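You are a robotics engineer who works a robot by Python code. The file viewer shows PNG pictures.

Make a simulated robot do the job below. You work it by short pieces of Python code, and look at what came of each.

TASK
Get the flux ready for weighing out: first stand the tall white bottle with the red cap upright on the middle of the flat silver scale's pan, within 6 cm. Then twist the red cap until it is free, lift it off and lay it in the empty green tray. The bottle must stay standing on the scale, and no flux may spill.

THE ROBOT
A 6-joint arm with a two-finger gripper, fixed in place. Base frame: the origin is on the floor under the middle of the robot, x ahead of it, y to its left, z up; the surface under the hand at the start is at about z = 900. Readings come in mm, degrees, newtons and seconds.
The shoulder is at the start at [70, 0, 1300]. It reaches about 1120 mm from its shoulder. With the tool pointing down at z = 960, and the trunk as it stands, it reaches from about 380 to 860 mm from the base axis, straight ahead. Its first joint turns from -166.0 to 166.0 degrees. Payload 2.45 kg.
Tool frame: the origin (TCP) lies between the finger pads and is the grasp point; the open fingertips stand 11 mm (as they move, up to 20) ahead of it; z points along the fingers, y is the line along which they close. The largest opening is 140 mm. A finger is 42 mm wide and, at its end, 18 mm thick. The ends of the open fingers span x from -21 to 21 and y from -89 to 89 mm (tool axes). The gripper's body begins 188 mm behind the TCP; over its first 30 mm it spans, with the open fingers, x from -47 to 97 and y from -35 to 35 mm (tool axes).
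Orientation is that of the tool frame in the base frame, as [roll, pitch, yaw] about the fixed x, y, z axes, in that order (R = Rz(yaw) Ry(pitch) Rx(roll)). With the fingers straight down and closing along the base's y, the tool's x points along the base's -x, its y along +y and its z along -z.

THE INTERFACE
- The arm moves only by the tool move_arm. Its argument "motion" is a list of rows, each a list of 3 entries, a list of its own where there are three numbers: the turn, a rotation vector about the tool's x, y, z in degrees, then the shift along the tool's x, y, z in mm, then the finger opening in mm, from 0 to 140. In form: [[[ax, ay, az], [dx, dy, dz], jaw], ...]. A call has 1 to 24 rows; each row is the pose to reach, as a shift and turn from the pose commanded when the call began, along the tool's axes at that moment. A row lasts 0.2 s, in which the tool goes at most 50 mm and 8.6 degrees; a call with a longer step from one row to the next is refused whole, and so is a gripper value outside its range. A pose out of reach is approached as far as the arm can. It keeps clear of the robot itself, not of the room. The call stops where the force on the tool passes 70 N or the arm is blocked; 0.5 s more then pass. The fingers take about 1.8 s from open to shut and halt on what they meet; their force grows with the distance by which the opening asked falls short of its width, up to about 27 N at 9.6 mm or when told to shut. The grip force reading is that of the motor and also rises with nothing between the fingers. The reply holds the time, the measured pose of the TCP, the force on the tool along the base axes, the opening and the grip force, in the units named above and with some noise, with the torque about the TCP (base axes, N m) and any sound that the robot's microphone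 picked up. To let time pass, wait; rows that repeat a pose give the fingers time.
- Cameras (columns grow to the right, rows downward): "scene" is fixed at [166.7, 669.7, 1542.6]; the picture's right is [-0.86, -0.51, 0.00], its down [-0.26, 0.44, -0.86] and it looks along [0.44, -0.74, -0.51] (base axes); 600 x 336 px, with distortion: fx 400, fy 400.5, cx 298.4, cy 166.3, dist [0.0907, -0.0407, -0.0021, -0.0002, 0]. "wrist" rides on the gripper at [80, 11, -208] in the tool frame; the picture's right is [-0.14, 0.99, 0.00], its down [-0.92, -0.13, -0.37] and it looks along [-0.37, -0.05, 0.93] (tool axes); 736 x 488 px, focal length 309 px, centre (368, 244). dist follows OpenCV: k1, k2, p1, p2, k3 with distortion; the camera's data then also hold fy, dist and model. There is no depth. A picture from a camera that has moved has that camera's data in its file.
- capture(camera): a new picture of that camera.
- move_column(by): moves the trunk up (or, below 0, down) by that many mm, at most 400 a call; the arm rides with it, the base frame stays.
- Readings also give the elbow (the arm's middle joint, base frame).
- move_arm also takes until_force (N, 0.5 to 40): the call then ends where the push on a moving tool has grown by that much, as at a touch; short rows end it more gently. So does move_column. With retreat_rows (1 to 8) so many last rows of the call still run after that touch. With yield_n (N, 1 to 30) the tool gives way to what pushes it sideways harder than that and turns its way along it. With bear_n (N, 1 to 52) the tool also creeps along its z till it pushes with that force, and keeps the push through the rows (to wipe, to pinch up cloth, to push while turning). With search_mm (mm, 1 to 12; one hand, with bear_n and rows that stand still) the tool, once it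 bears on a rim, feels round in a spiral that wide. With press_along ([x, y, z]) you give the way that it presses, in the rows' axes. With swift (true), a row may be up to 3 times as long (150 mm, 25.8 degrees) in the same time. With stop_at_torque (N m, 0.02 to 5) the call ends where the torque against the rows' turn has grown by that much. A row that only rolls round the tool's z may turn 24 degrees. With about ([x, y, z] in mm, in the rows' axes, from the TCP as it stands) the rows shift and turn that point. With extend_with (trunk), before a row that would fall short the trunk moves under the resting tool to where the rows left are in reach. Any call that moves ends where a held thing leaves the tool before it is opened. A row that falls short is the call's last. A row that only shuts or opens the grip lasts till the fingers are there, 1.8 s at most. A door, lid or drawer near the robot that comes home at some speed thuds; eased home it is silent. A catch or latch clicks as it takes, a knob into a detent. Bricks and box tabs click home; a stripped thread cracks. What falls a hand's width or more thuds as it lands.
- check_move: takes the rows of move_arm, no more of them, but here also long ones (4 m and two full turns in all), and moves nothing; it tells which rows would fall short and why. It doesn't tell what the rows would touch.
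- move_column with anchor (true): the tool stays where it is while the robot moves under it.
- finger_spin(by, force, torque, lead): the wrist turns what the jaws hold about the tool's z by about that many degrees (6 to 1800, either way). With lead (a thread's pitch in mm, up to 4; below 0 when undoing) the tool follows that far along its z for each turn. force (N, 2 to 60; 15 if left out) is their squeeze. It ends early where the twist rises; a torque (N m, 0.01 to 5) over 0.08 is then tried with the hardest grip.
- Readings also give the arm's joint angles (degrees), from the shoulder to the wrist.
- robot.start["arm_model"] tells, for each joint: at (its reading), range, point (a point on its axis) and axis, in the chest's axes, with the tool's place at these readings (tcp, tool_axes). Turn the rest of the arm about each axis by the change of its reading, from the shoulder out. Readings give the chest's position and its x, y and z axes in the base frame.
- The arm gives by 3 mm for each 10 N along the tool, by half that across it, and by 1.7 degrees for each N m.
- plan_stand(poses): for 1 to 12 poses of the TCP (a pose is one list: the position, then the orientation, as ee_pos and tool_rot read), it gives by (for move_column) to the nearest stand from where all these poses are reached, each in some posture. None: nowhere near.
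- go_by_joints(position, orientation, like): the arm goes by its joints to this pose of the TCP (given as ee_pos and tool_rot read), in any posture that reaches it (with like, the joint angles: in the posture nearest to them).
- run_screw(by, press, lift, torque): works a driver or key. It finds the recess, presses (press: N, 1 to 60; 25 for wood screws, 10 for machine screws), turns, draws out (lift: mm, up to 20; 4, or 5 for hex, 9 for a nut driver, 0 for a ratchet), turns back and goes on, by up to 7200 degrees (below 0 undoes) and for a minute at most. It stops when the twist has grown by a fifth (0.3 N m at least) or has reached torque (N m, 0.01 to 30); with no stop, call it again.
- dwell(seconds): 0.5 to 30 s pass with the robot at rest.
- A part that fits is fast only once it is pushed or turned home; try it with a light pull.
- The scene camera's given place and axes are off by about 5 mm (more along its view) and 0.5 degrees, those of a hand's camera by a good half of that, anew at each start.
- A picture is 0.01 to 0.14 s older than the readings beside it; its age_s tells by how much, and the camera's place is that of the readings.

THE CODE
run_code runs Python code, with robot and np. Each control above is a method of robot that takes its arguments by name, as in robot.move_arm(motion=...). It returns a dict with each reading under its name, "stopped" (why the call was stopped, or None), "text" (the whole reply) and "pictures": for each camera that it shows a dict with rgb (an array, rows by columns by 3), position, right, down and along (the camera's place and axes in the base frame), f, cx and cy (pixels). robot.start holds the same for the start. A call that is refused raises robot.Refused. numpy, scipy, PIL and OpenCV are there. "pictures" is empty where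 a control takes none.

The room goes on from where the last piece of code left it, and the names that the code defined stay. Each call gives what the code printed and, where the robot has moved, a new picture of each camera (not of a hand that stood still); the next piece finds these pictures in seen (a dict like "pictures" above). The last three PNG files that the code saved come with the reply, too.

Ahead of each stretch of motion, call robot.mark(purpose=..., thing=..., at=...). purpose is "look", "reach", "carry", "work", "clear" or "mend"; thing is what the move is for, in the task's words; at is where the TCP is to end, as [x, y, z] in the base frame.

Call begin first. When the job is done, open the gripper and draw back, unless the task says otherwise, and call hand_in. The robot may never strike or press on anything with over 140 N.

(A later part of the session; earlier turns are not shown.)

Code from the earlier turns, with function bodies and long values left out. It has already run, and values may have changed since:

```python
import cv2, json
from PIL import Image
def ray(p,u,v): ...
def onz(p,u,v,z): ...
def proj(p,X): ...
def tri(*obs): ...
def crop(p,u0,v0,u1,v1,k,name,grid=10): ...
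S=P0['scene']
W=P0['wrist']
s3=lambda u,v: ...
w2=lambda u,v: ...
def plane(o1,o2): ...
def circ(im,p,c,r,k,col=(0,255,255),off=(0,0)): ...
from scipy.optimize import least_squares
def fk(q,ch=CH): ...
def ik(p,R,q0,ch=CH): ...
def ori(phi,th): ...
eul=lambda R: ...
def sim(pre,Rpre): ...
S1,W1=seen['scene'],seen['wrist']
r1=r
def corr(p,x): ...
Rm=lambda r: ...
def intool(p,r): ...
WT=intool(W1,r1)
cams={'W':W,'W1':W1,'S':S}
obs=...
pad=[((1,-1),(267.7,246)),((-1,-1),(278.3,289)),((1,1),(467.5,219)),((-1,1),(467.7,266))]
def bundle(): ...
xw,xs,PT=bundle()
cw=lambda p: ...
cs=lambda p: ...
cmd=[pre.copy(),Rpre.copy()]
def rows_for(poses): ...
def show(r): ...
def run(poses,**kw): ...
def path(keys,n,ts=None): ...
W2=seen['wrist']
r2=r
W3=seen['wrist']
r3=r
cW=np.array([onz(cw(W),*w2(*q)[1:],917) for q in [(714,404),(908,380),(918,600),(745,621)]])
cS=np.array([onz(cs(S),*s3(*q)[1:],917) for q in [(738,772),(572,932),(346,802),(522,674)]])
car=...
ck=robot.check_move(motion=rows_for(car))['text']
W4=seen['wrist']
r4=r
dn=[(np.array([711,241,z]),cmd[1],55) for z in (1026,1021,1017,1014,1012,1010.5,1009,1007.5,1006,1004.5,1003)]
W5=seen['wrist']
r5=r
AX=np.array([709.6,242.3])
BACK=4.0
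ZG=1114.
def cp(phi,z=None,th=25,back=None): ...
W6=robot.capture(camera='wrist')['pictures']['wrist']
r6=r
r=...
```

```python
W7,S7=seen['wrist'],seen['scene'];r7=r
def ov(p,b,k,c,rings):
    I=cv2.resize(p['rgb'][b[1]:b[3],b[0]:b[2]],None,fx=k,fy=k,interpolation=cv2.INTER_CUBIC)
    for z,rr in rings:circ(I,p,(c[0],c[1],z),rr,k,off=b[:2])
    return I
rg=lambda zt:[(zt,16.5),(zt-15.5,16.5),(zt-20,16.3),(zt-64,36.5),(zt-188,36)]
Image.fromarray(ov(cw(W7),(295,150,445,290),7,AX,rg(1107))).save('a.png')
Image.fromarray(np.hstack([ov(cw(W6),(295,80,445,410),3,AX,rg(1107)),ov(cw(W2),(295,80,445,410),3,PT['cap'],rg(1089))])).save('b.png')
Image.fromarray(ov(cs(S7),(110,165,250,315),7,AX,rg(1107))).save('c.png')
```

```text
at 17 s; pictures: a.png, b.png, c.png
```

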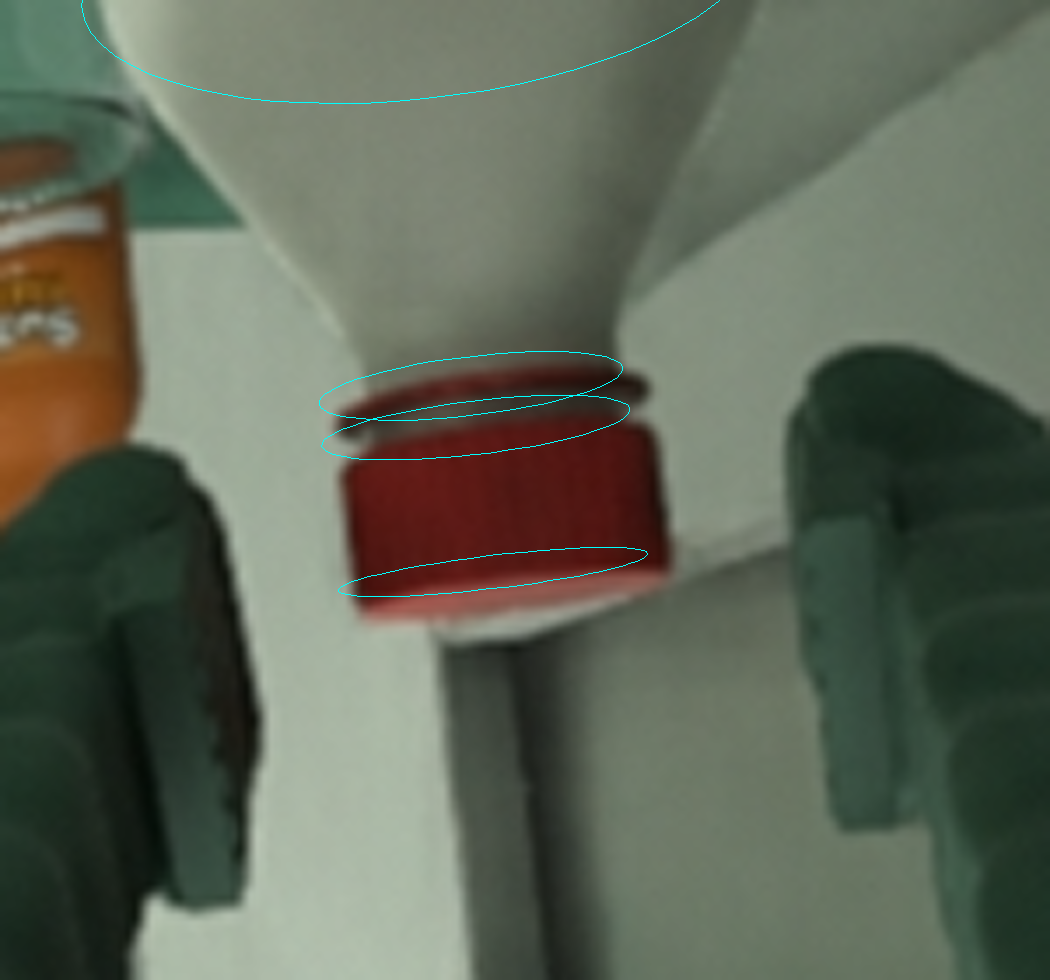

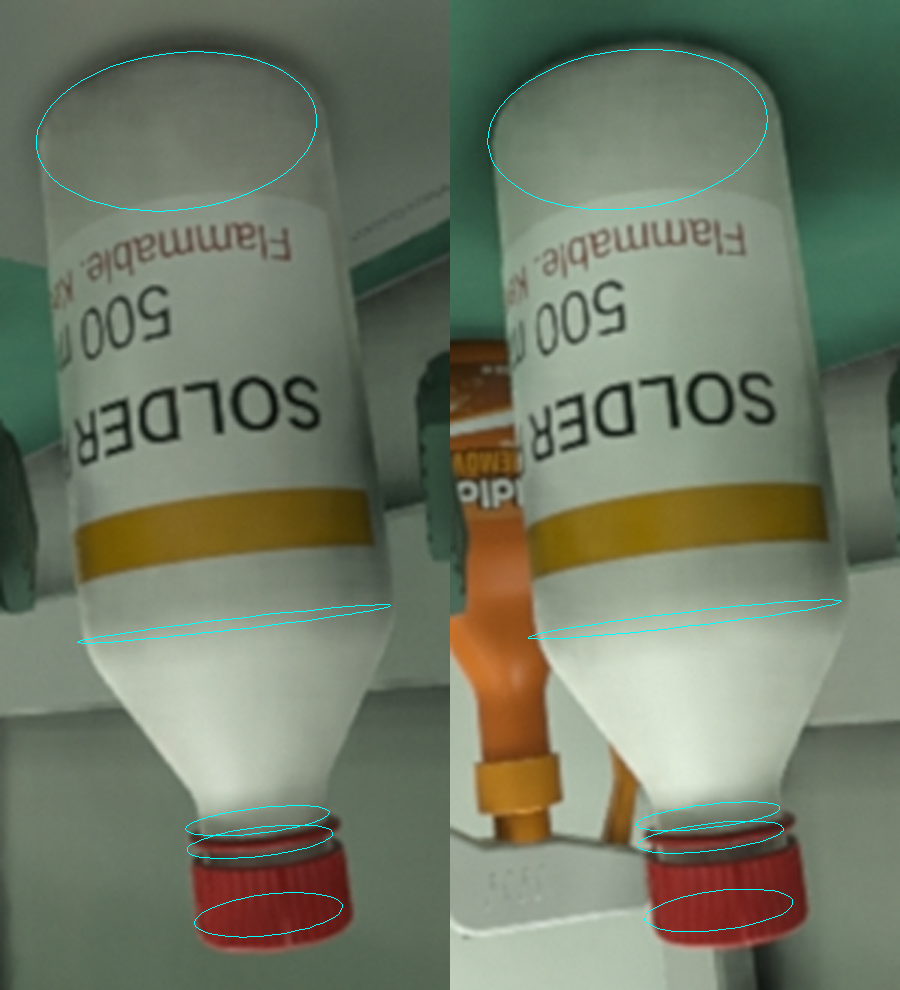

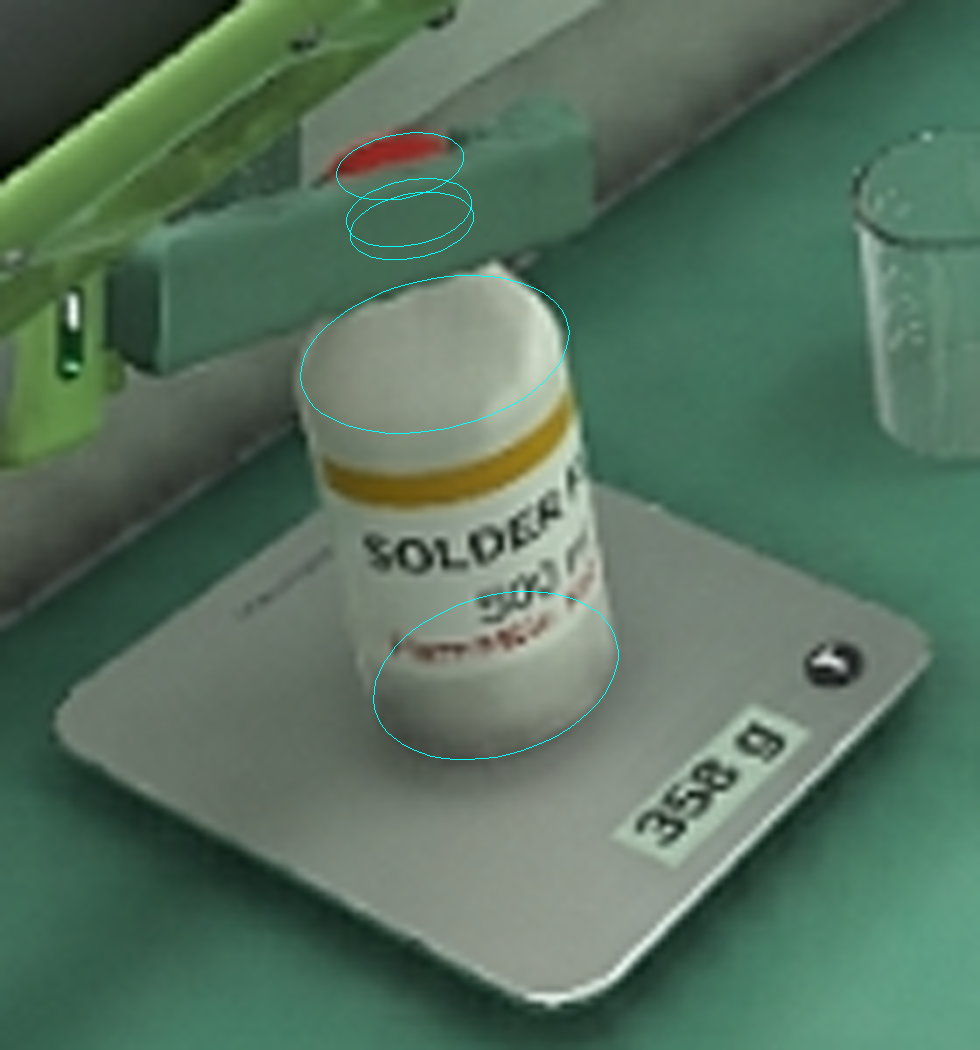

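```python
from scipy.spatial import ConvexHull
from scipy import ndimage as ndi
def sil(p,c,r,h,axis=None):
    a=np.linspace(0,2*np.pi,72,endpoint=False);ring=np.stack([r*np.cos(a),r*np.sin(a),0*a],1)
    return ConvexHull(proj(p,np.vstack([ring+c,ring+c-[0,0,h]]))).equations
def sdist(eq,pts):return (pts@eq[:,:2].T+eq[:,2]).max(1)
def capedge(p,c):
    im=p['rgb'].astype(float);g=im[...,1]
    m=proj(p,np.array(c)-[0,0,8])[0];dn=proj(p,np.array(c)-[0,0,18])[0]-m;dn/=np.linalg.norm(dn)
    eq=sil(p,np.array(c),16.8,15.5);out=[]
    for a in np.linspace(0,2*np.pi,48,endpoint=False):
        d=np.array([np.cos(a),np.sin(a)])
        if d@dn>0.25:continue
        t=np.arange(0,50,.1);q=m+t[:,None]*d;t0=t[np.argmax(sdist(eq,q)>0)]
        v=ndi.map_coordinates(g,[q[:,1],q[:,0]],order=3);gr=ndi.gaussian_filter1d(v,5,order=1);gr[abs(t-t0)>5]=0
        out.append(q[np.argmax(gr)])
    return np.array(out)
c0=PT['cap']+[0,1,1];c1=np.r_[AX+[1,1],1109]
EV={'W':(W,0),'W1':(W1,0),'W2':(W2,0),'W6':(W6,1),'W7':(W7,1)}
E={n:capedge(cw(p),(c0,c1)[i]) for n,(p,i) in EV.items()}
def blob(p,u,v,R=16):
    g=p['rgb'][int(v)-R:int(v)+R+1,int(u)-R:int(u)+R+1].astype(float).mean(2);g=cv2.resize(g,None,fx=8,fy=8,interpolation=cv2.INTER_CUBIC)
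    m=(g<(np.median(g)+g.min())/2).astype(np.uint8);cn=max(cv2.findContours(m,cv2.RETR_EXTERNAL,cv2.CHAIN_APPROX_NONE)[0],key=cv2.contourArea)
    M=cv2.moments(cv2.convexHull(cn));return (int(u)-R+(M['m10']/M['m00']+.5)/8-.5,int(v)-R+(M['m01']/M['m00']+.5)/8-.5)
cams.update(W2=W2,W4=W4,W6=W6,W7=W7)
for n,uv in(('W4',(210.5,104.5)),('W6',(212,129)),('W7',(227,33))):obs['btn'][n]=blob(cams[n],*uv)
print(obs['btn'])
crop(W7,40,90,210,160,8,'a.png');crop(W2,275,0,345,30,10,'b.png');crop(W6,40,40,110,230,5,'c.png');
```

```text
{'W': (374.3, 214.2), 'S': (228.6, 259.3), 'W4': (210.80637010886565, 103.93234566559099), 'W6': (212.35234229903193, 128.38026354716237), 'W7': (226.42301405071967, 32.800175348412154)}
at 17 s; pictures: a.png, b.png, c.png
```

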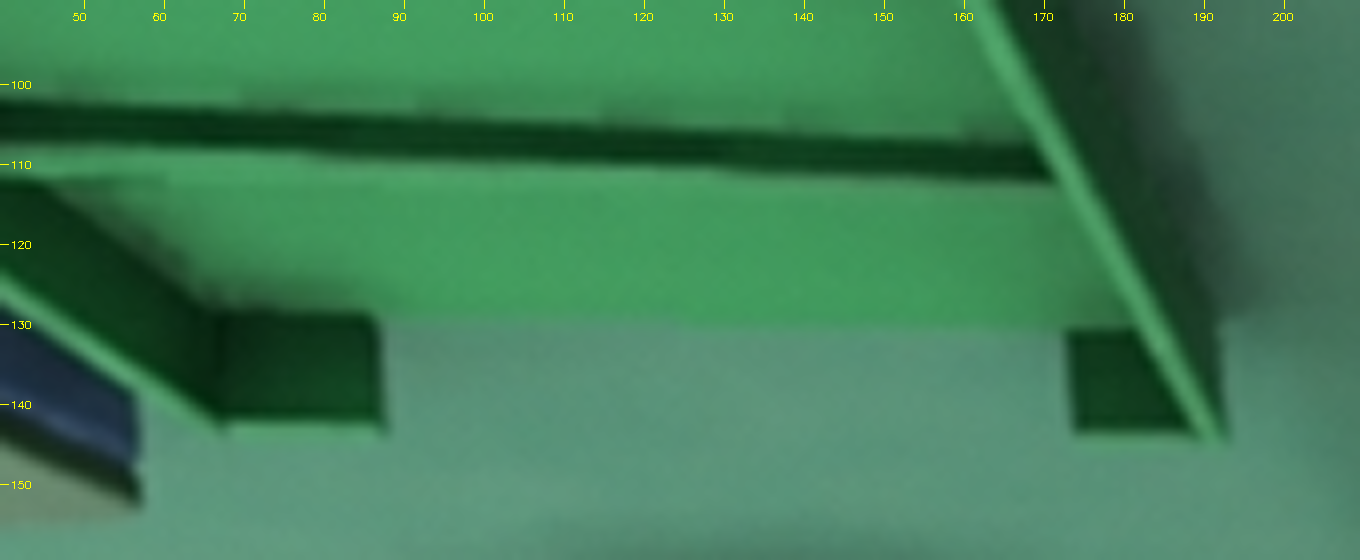

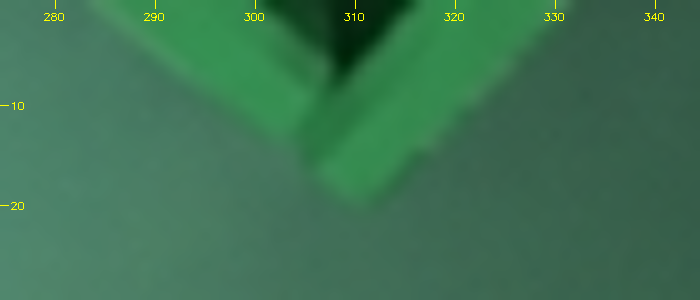

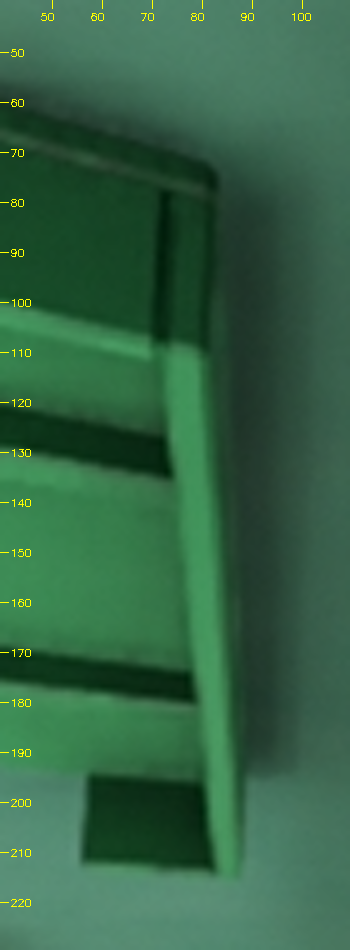

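```python
obs['t1'].update(W2=(310.7,21.5),W6=(87.3,215.2),W7=(193.3,145));obs['t2']['W7']=(66,144);obs['t4']['W6']=(80,108.5);obs['t5'].update(W6=(55.8,212.6),W7=(173.6,144))
obs['cap']={'S':(287.2,135.8),'W':(161.8,298.6),'W1':(369.8,257)}
pad2=[((1,-1),(322.5,231.5)),((-1,-1),(329.5,279)),((1,1),(409,224)),((-1,1),(414,268.3))]
def bundle2():
    names=list(obs);wn=[c for c in cams if c[0]=='W']
    X0=np.concatenate([PT[n] for n in names]);n0=22+6*len(wn)
    def f(x,dbg=False):
        res=[x[:3]/3,x[3:6]/.3,x[6:9]/np.array([5,5,8]),x[9:12]/.5]
        pv=x[22:n0].reshape(-1,6);res.append((pv/[.6,.6,.6,.1,.1,.1]).ravel())
        C={c:corr(p,x[6:12] if c[0]=='S' else x[:6]+pv[wn.index(c)]) for c,p in cams.items()}
        X=x[n0:].reshape(-1,3)
        for n,Xi in zip(names,X):
            for c,uv in obs[n].items():res.append((proj(C[c],Xi)[0]-uv)/.6)
        zt=np.array([X[names.index(n)][2] for n in('t1','t2','t3','t4','t5')]);res.append((zt-zt.mean())/.3)
        wt=corr(WT0,x[:6])
        for (a,b),uv in pad:res.append((proj(wt,[a*x[12],b*x[13],x[14]])[0]-uv)/1.5)
        for (a,b),uv in pad2:res.append((proj(wt,[a*x[12],b*x[15],x[16]])[0]-uv)/1.5)
        cc=[X[names.index('cap')],x[17:20]]
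        res.append([(cc[1][2]-cc[0][2]-18)/.7,x[21]/.4])
        for n,(p,i) in EV.items():
            e=sdist(sil(C[n],cc[i],x[20],15.5),E[n])-x[21];res.append(e/1.0)
            if dbg:print(n,e.round(1))
        return np.concatenate(res)
    o=least_squares(f,np.r_[xw,xs,16,64,-28,26,-22,c1,16.8,0,np.zeros(6*len(wn)),X0],loss='soft_l1');x=o.x;f(x,True)
    sd=np.sqrt(np.diag(np.linalg.inv(o.jac.T@o.jac)))
    print('cost',2*o.cost,len(o.fun)-len(x),'w',x[:6],sd[:6],'s',x[6:12],'pad',x[12:17],'\ncap2',x[17:22],sd[17:22]);print(x[22:n0].reshape(-1,6))
    for n,Xi,s_ in zip(names,x[n0:].reshape(-1,3),sd[n0:].reshape(-1,3)):print(n,Xi.round(1),s_.round(1))
    return x[:6],x[6:12],dict(zip(names,x[n0:].reshape(-1,3))),x[17:21]
L=[intool(p,q) for p,q in((W,robot.start),(W1,r1),(W2,r2),(W3,r3),(W4,r4),(W5,r5),(W6,r6),(W7,r7))]
WT0=dict(WT)
for k in('position','right','down','along'):WT0[k]=np.mean([l[k] for l in L],0)
print(np.array([l['position'] for l in L]),WT0['position'])
xw,xs,PT,CAP=bundle2()
```

```text
[[  80.57   10.8  -209.06]
 [  79.15    8.96 -210.15]
 [  78.65    9.59 -208.85]
 [  78.86    9.53 -208.82]
 [  78.74    8.84 -208.76]
 [  79.19   10.38 -208.01]
 [  80.03    9.76 -208.96]
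 [  78.1    11.12 -208.13]] [  79.16    9.87 -208.84]
W [ 0.3  0.8  1.4 -0.9 -1.  -0.8  1.5  2.4  4.1 -0.8 -0.4 -0.  -0.4  0.  -0.1 -0.2 -0.2 -0.4 -0.2  0.3  2.3 -0.3 -0.6 -0.4  0.2  0.3 -0.4 -5.5]
W1 [-0.3 -0.6 -0.6 -0.6 -0.2 -0.1 -0.1 -0.1  0.1  0.  -0.   0.1  0.2  0.1  0.2  0.1  0.1  0.2 -0.1 -0.2 -0.5  0.2  0.1  0.1  0.   0.3 -0.5 -0.2]
W2 [ 0.1  0.3  0.1 -0.2  0.   0.3  0.2 -0.4 -0.4 -0.1  0.1  0.1  0.   0.2  0.2  0.3  0.2  0.1 -0.5 -0.2  0.1 -0.3 -0.   0.5 -0.   0.2  0.2  0.3]
W6 [ 0.  -0.1  0.1 -0.3  0.   0.3  0.4  0.6  0.2  0.1  0.   0.2  0.1 -0.1 -0.4 -0.4 -0.2  0.1 -0.  -0.8  0.   0.4  0.3  0.1  0.4  0.2  0.1  0.1]
W7 [ 0.3 -0.1 -0.2 -2.4 -3.1 -3.3  0.4  0.4  0.6  0.6  0.4  0.4  0.7  0.9 -3.9 -3.8  0.2  0.6  0.5  0.  -0.1 -0.2 -0.1 -0.  -0.3 -0.1  0.1 -0.1]
cost 89.61804621662378 194 w [ 0.92  1.69 -0.65  0.04 -0.11 -0.12] [0.62 1.55 1.43 0.17 0.13 0.15] s [ 2.94  0.25 -0.25 -0.1   0.11 -0.32] pad [ 15.73  61.8  -31.99  27.88 -25.65] 
cap2 [ 709.53  242.8  1110.4    16.92   -0.07] [1.08 1.49 1.47 0.28 0.31]
[[-0.07  0.08  0.04 -0.03  0.   -0.02]
 [ 0.81  0.33 -0.52 -0.06  0.07 -0.03]
 [-0.51 -0.17  0.15  0.02 -0.05  0.03]
 [ 0.1  -0.33 -0.08  0.04  0.01  0.02]
 [ 0.15  0.44  0.51 -0.03  0.01 -0.05]
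 [-0.48 -0.23 -0.12  0.06 -0.07  0.04]]
cap [ 649.9 -100.2 1091.8] [1.  1.  1.4]
t1 [553.8 -39.8 925.4] [1.  1.  1.6]
t2 [404.4 -40.3 925.4] [1.4 1.4 1.6]
t3 [404.2 180.4 925.4] [1.6 1.3 1.6]
t4 [553.4 180.7 925.3] [1.1 1.3 1.6]
t5 [529.5 -37.3 925.4] [1.1 1.1 1.6]
trig [ 755.3 -230.4 1055.7] [2.3 2.8 2.2]
noz [ 767.1 -228.9 1114.9] [2.4 3.  2. ]
beaker [676.3  47.4 998.7] [2.2 2.  3.5]
btn [623.1 185.6 919.2] [1.  1.4 1.6]
disp [623.6 241.2 916.6] [1.8 1.5 2.8]
at 17 s; pictures: none, as the robot has not moved
```

```python
AX=np.array([710.,242.6]);ZG=1116.5
robot.mark(purpose='reach',thing='red cap',at=cp(-68).round(1).tolist())
r=run([(cp(-68),ori(-68,25),50),(cp(-68),ori(-68,25),22)])
W8=robot.capture(camera='wrist')['pictures']['wrist'];S8=robot.capture(camera='scene')['pictures']['scene'];r8=r
def arc(a,b,z0,z1,jaw,n,th=25):
    u=np.arange(n)+.5;v=np.minimum(1,np.minimum(u,n-u)/2.5);s=np.cumsum(v)/v.sum()
    return [(cp(a+(b-a)*k,z0+(z1-z0)*k),ori(a+(b-a)*k,th),jaw) for k in s]
if 29<r['opening']<38:
    robot.mark(purpose='work',thing='red cap',at=cp(-23).round(1).tolist())
    r=run(arc(-68,-23,ZG,ZG,22,10),stop_at_torque=0.6)
W9=robot.capture(camera='wrist')['pictures']['wrist'];S9=robot.capture(camera='scene')['pictures']['scene'];r9=r
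def side(ps,b,k,name):
    Image.fromarray(np.hstack([crop(p,*b,k,'/tmp/t.jpg') for p in ps])).save(name)
side([W8,W9],(285,0,435,290),4,'a.png');side([S8,S9],(110,165,250,315),5,'b.png')
```

```text
{'stopped': None, 'time': 18.3, 'ee_pos': [709.4, 245.8, 1116.3], 'tool_rot': [-179.8, 65.2, 112.3], 'ft_force': [-0.8, 0.7, -0.4], 'ft_torque': [-0.04, -0.01, 0.02], 'opening': 33.2, 'grip_force': 26.7, 'joint angles': [-44.3, 66.4, 0.0, 57.2, 122.6, -93.0, -50.6], 'chest position': [40.5, -0.8, 1299.7]}
  > joints allow a turn about the tool's z of: [220.0, -120.0]
{'stopped': None, 'time': 20.6, 'ee_pos': [707.9, 245.0, 1116.1], 'tool_rot': [-179.7, 65.3, 157.3], 'ft_force': [0.7, 0.4, -0.3], 'ft_torque': [-0.03, -0.05, -0.03], 'opening': 33.2, 'grip_force': 25.6, 'joint angles': [-44.2, 42.7, 0.0, 111.7, 80.7, -58.2, -28.1], 'chest position': [40.6, -0.6, 1299.7]}
  > joints allow a turn about the tool's z of: [200.0, -140.0]
at 21 s; pictures: scene, wrist, a.png, b.png
```

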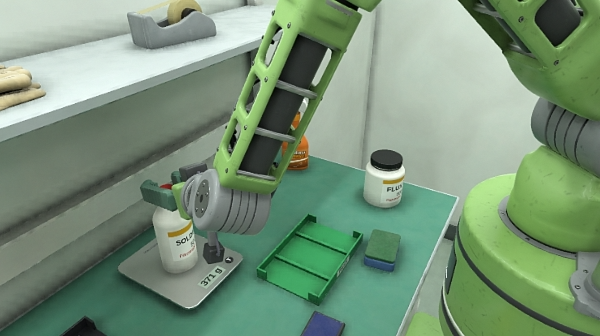

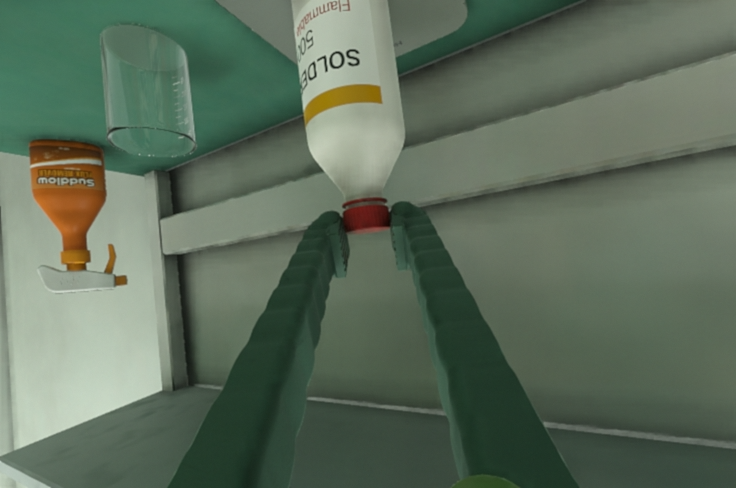

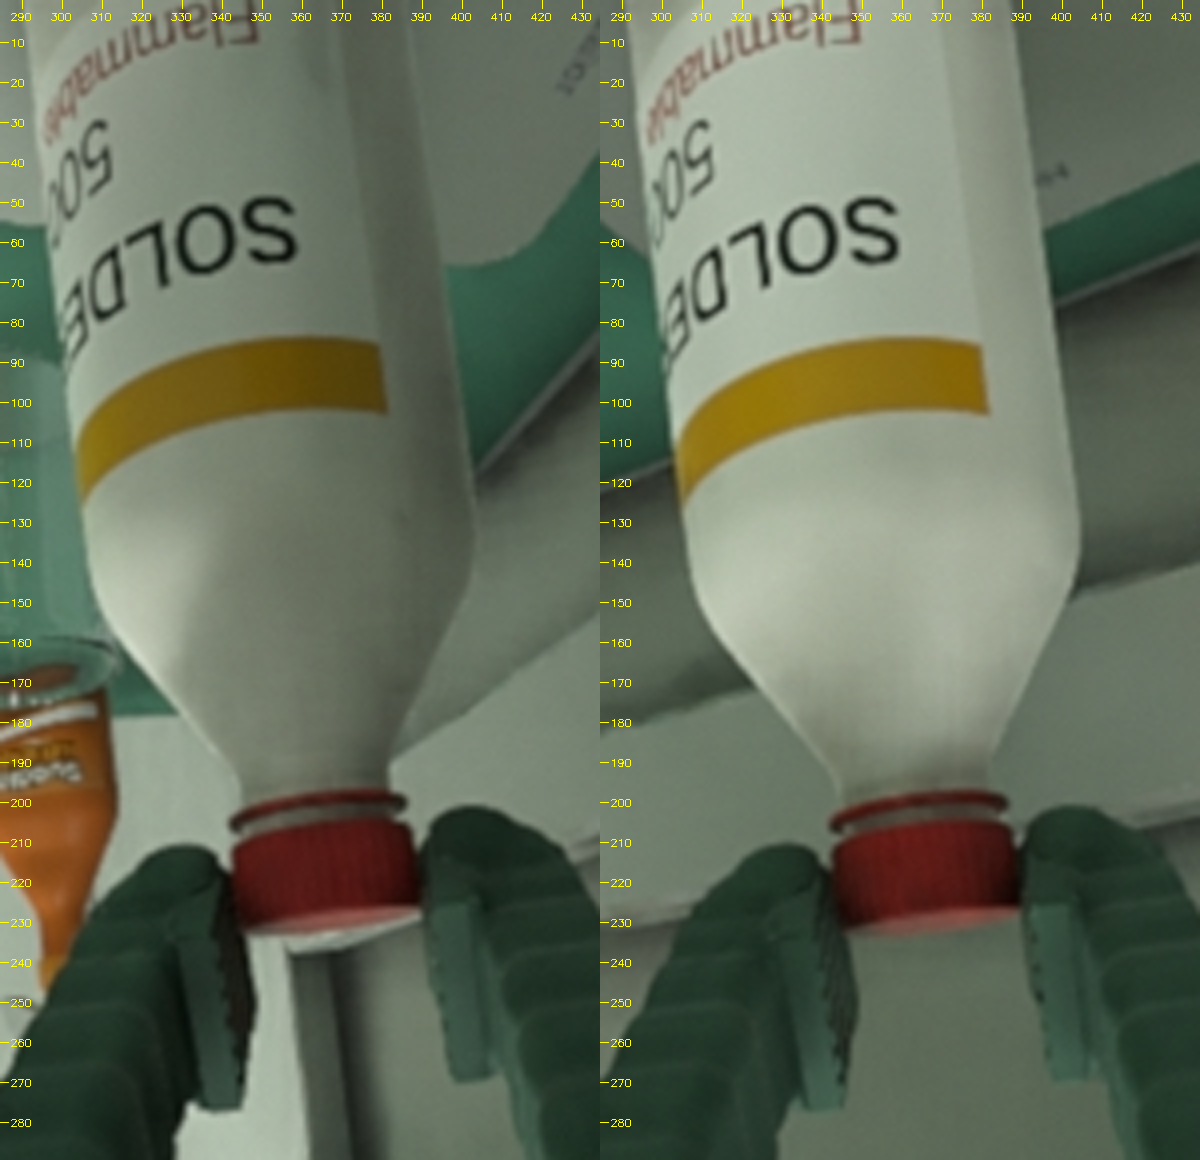

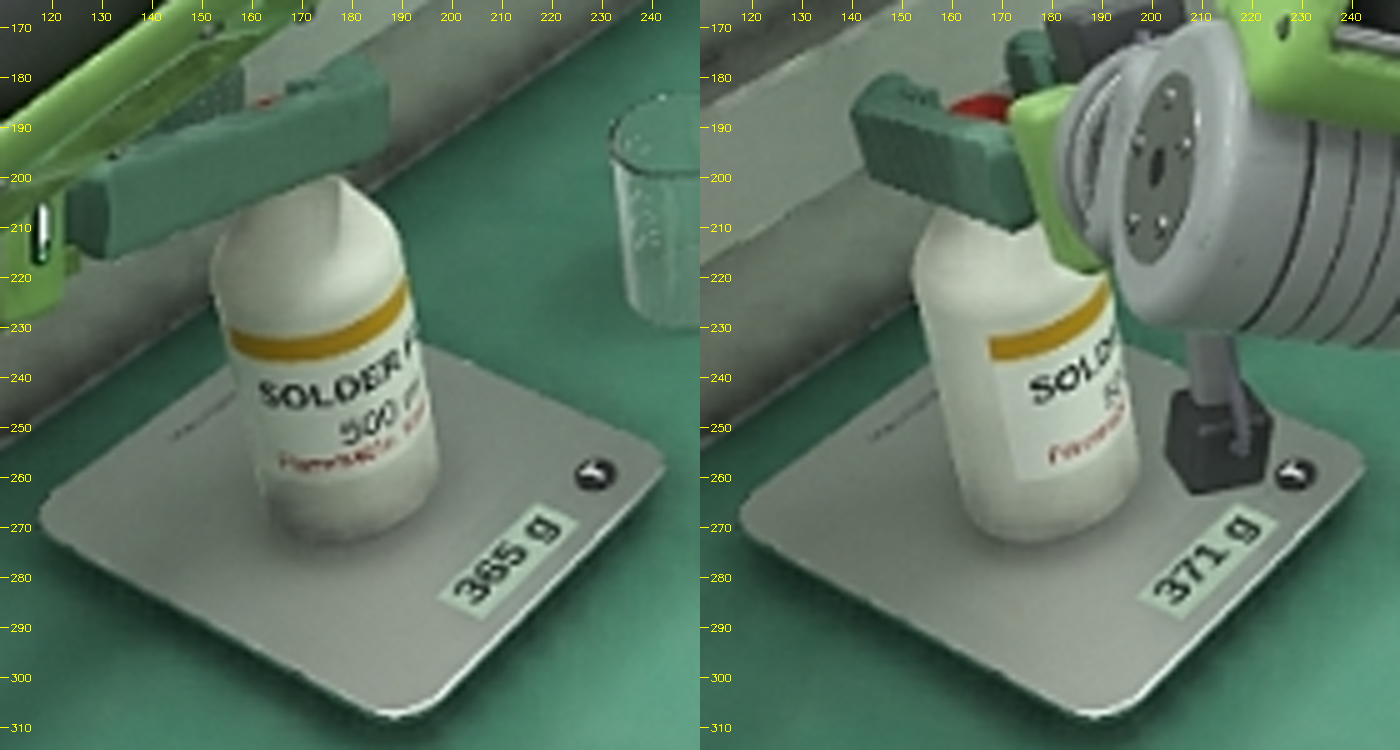

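```python
def snap():return robot.capture(camera='wrist')['pictures']['wrist'],robot.capture(camera='scene')['pictures']['scene']
def down():return (cmd[1].T@[0,0,-1.]).round(4).tolist()
robot.mark(purpose='work',thing='red cap',at=cp(7).round(1).tolist())
r=run([(cp(-23),ori(-23,25),15)]*3+arc(-23,7,ZG,ZG,15,8),bear_n=15,press_along=down())
W10,S10=snap();r10=r
side([W9,W10],(285,0,435,290),4,'a.png');side([S9,S10],(110,165,250,315),5,'b.png')
```

```text
{'stopped': None, 'time': 23.7, 'ee_pos': [706.5, 241.1, 1115.6], 'tool_rot': [179.9, 65.7, -173.5], 'ft_force': [2.3, -0.3, 13.5], 'ft_torque': [-0.04, -0.24, -0.12], 'opening': 33.2, 'grip_force': 26.5, 'joint angles': [-30.9, 36.2, 0.0, 130.5, 27.7, -53.6, -6.7], 'chest position': [38.2, -0.9, 1299.5]}
  > joints allow a turn about the tool's z of: [180.0, -160.0]
at 24 s; pictures: scene, wrist, a.png, b.png
```

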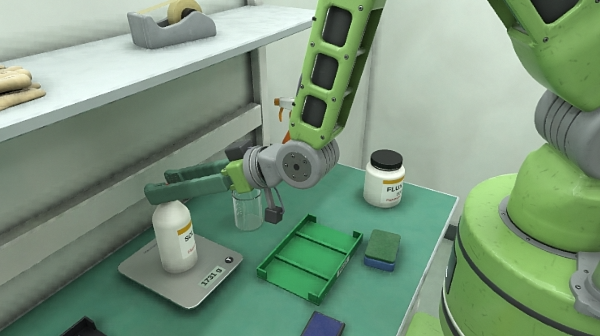

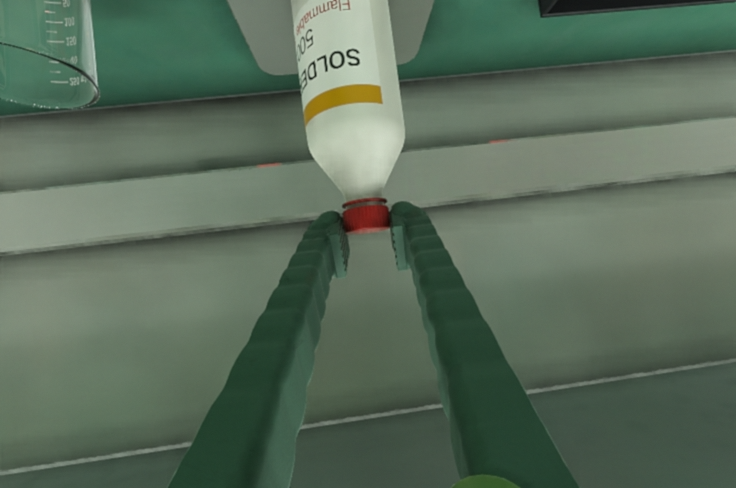

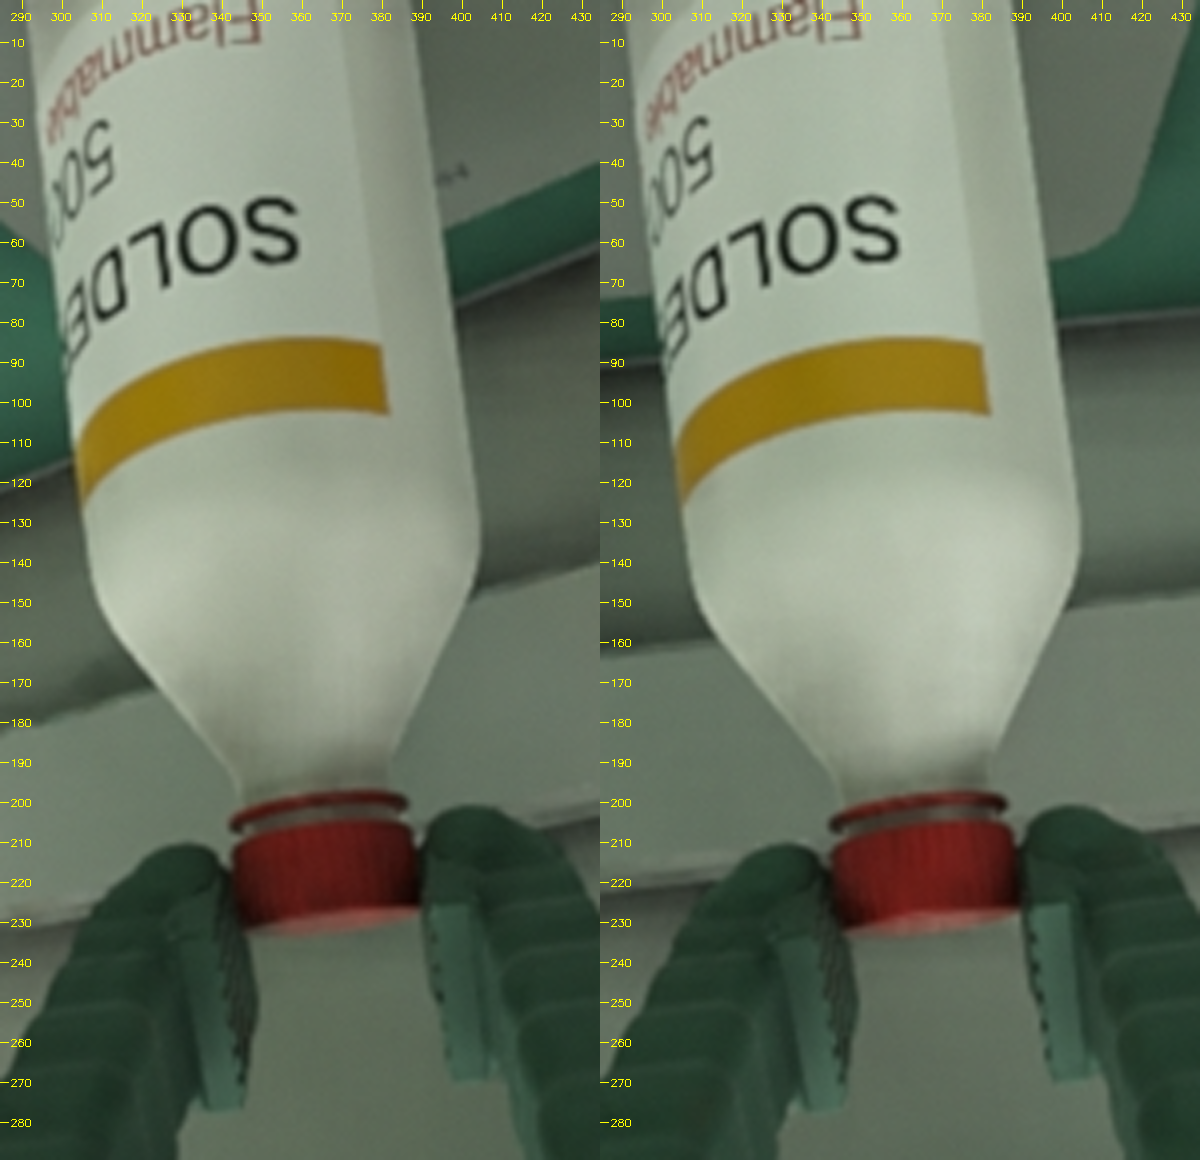

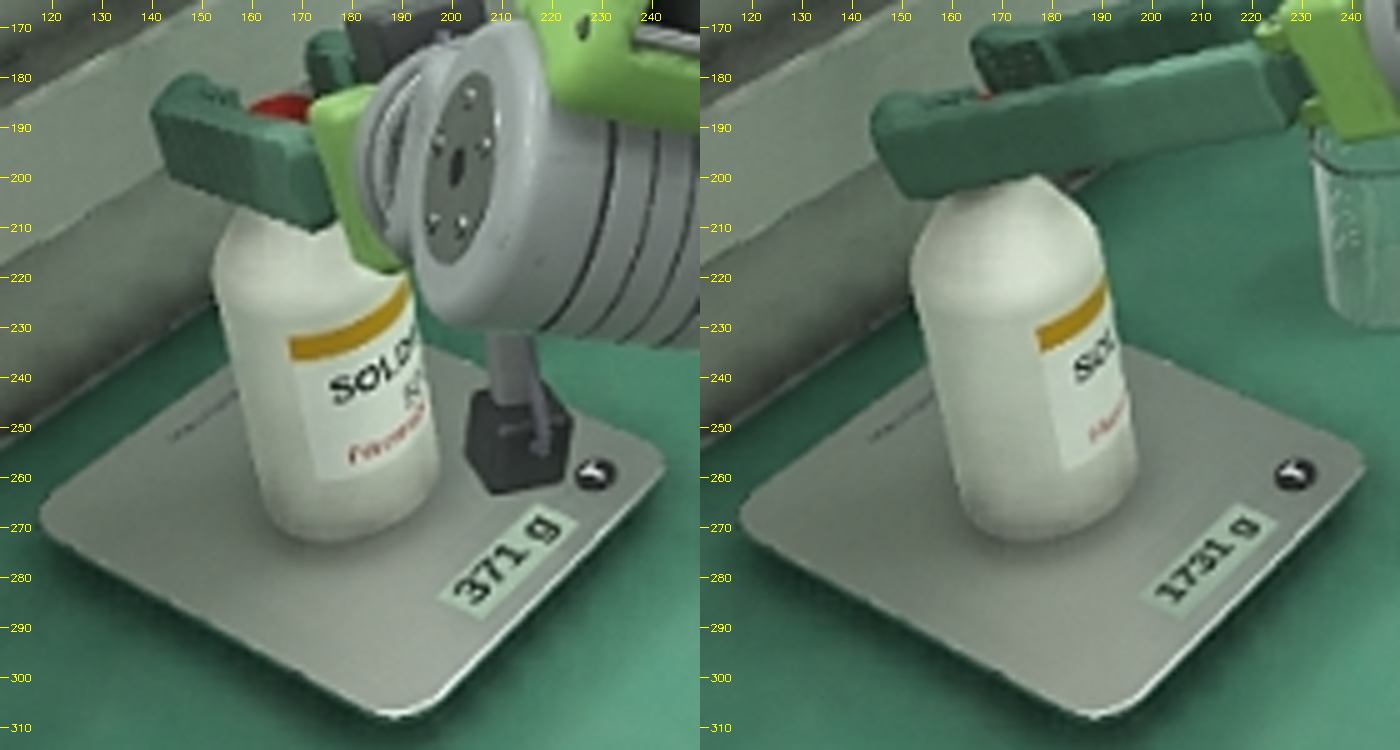

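```python
robot.mark(purpose='work',thing='red cap',at=cp(32).round(1).tolist())
r=run([(cp(7),ori(7,25),15)]*3+arc(7,32,ZG,ZG,15,7),bear_n=30,press_along=down())
W11,S11=snap();r11=r
side([W10,W11],(285,0,435,290),4,'a.png');side([S10,S11],(110,165,250,315),5,'b.png')
```

```text
{'stopped': None, 'time': 26.0, 'ee_pos': [707.6, 240.9, 1116.7], 'tool_rot': [180.0, 66.7, -148.7], 'ft_force': [-1.0, 1.6, 29.8], 'ft_torque': [0.15, -0.09, -0.31], 'opening': 33.2, 'grip_force': 25.6, 'joint angles': [-12.8, 36.7, 0.0, 131.5, -20.8, -55.3, 4.6], 'chest position': [37.6, -0.8, 1300.6]}
  > joints allow a turn about the tool's z of: [160.0, -170.0]
at 26 s; pictures: scene, wrist, a.png, b.png
```

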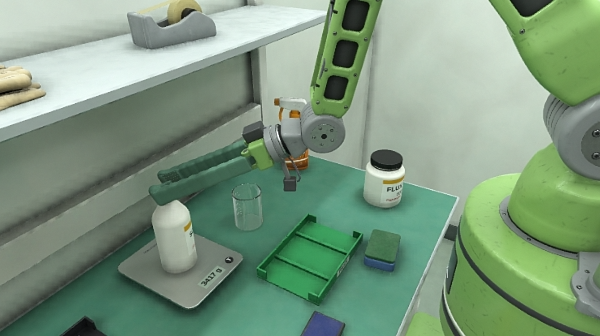

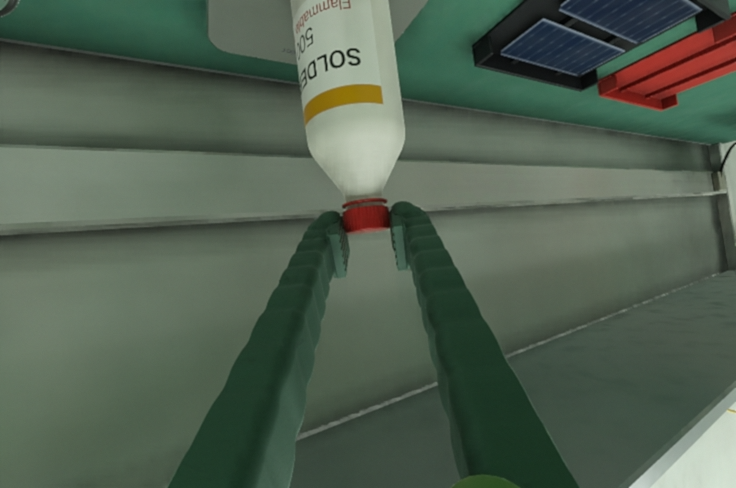

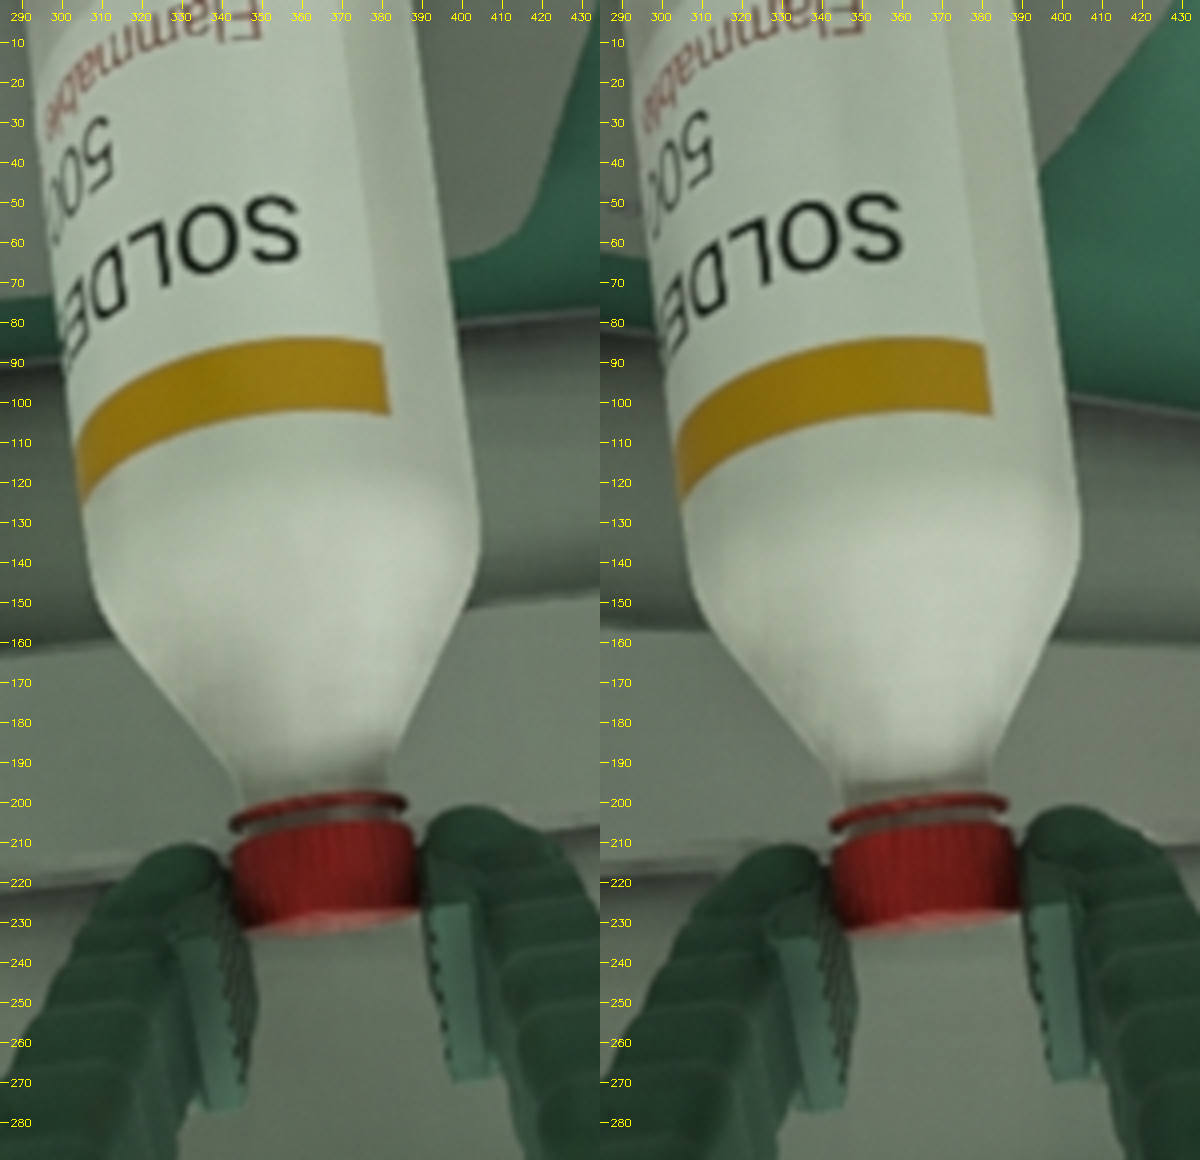

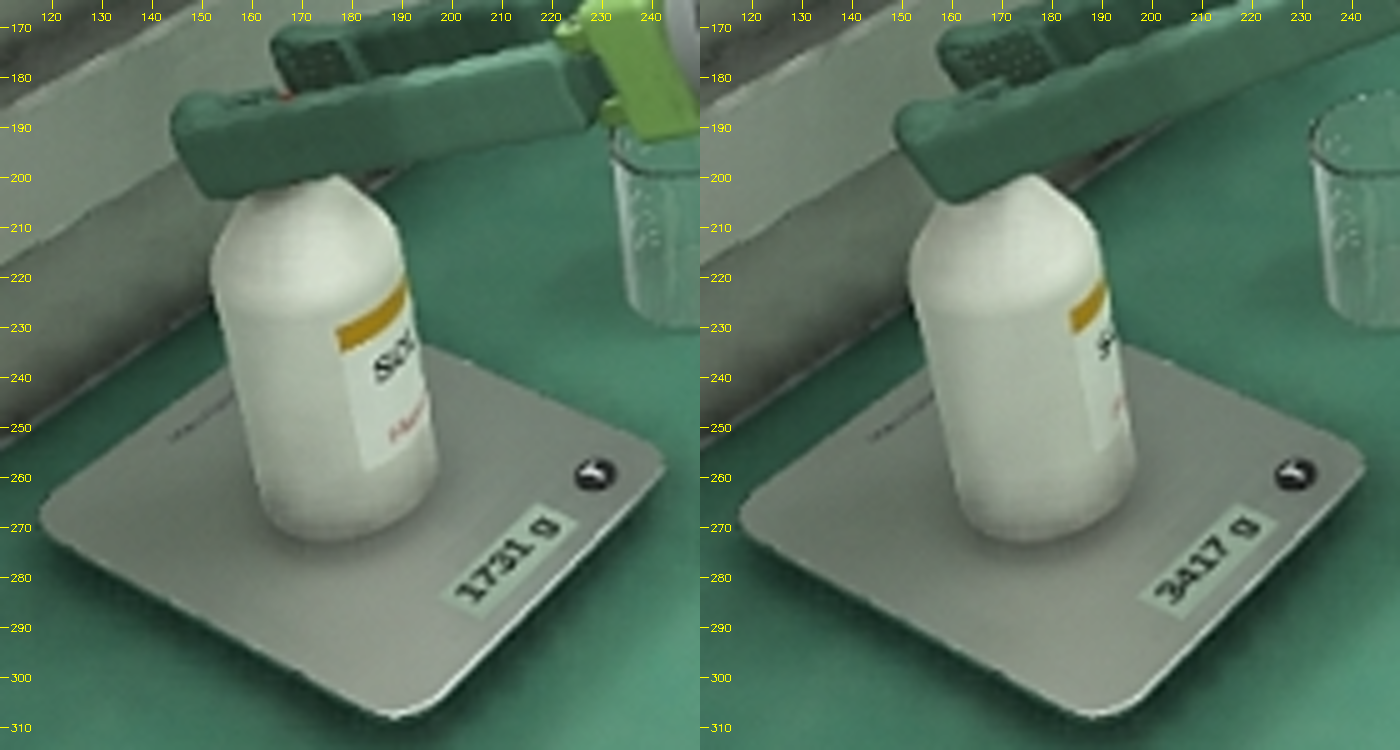

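```python
def rect(p,x0,x1,y0,y1,z,k):
    xs_,ys_=np.meshgrid(np.arange(x1,x0,-1/k),np.arange(y1,y0,-1/k),indexing='ij')
    q=proj(p,np.stack([xs_.ravel(),ys_.ravel(),np.full(xs_.size,z)],1)).astype(np.float32)
    return cv2.remap(p['rgb'],q[:,0].reshape(xs_.shape),q[:,1].reshape(xs_.shape),cv2.INTER_CUBIC)
ims=[rect(cw(p),788,814,210,275,918,12) for p in(W,W4,W7,W8)]
ims=[cv2.normalize(cv2.cvtColor(i,cv2.COLOR_RGB2GRAY),None,0,255,cv2.NORM_MINMAX) for i in ims]
Image.fromarray(np.vstack(ims)).save('a.png')
```

```text
at 26 s; pictures: a.png
```

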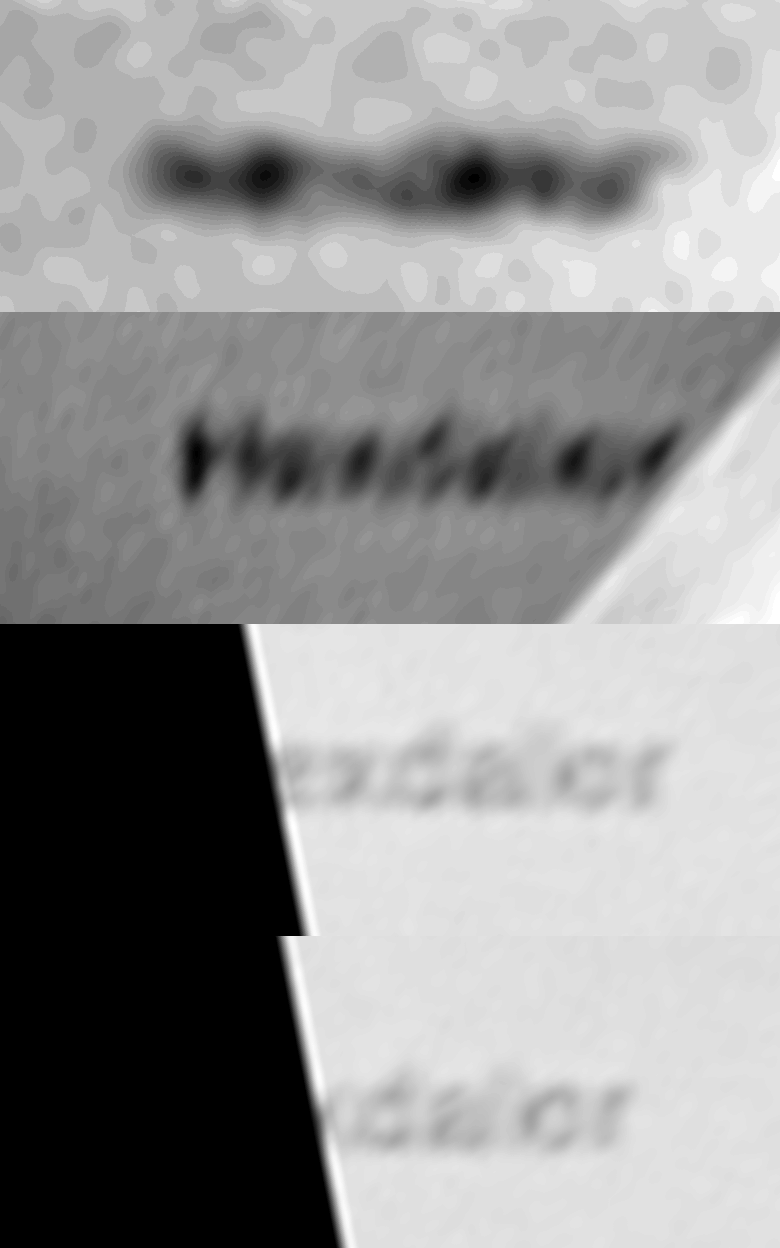

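```python
robot.mark(purpose='work',thing='red cap',at=cp(52).round(1).tolist())
r=run([(cp(32),ori(32,t),15) for t in(25.4,25.8,26)]+arc(32,52,ZG,ZG,15,6,th=26),bear_n=44,press_along=down())
W12,S12=snap();r12=r
side([W11,W12],(285,0,435,290),4,'a.png');side([S11,S12],(110,165,250,315),5,'b.png')
```

```text
{'stopped': None, 'time': 28.1, 'ee_pos': [709.6, 238.8, 1113.6], 'tool_rot': [-178.8, 65.9, -127.3], 'ft_force': [-0.1, 1.8, 44.2], 'ft_torque': [0.28, -0.16, -0.31], 'opening': 33.2, 'grip_force': 25.7, 'joint angles': [-1.4, 39.9, 0.0, 121.2, -58.9, -54.7, 17.3], 'chest position': [37.3, -1.5, 1300.7]}
  > joints allow a turn about the tool's z of: [150.0, -190.0]
at 28 s; pictures: scene, wrist, a.png, b.png
```

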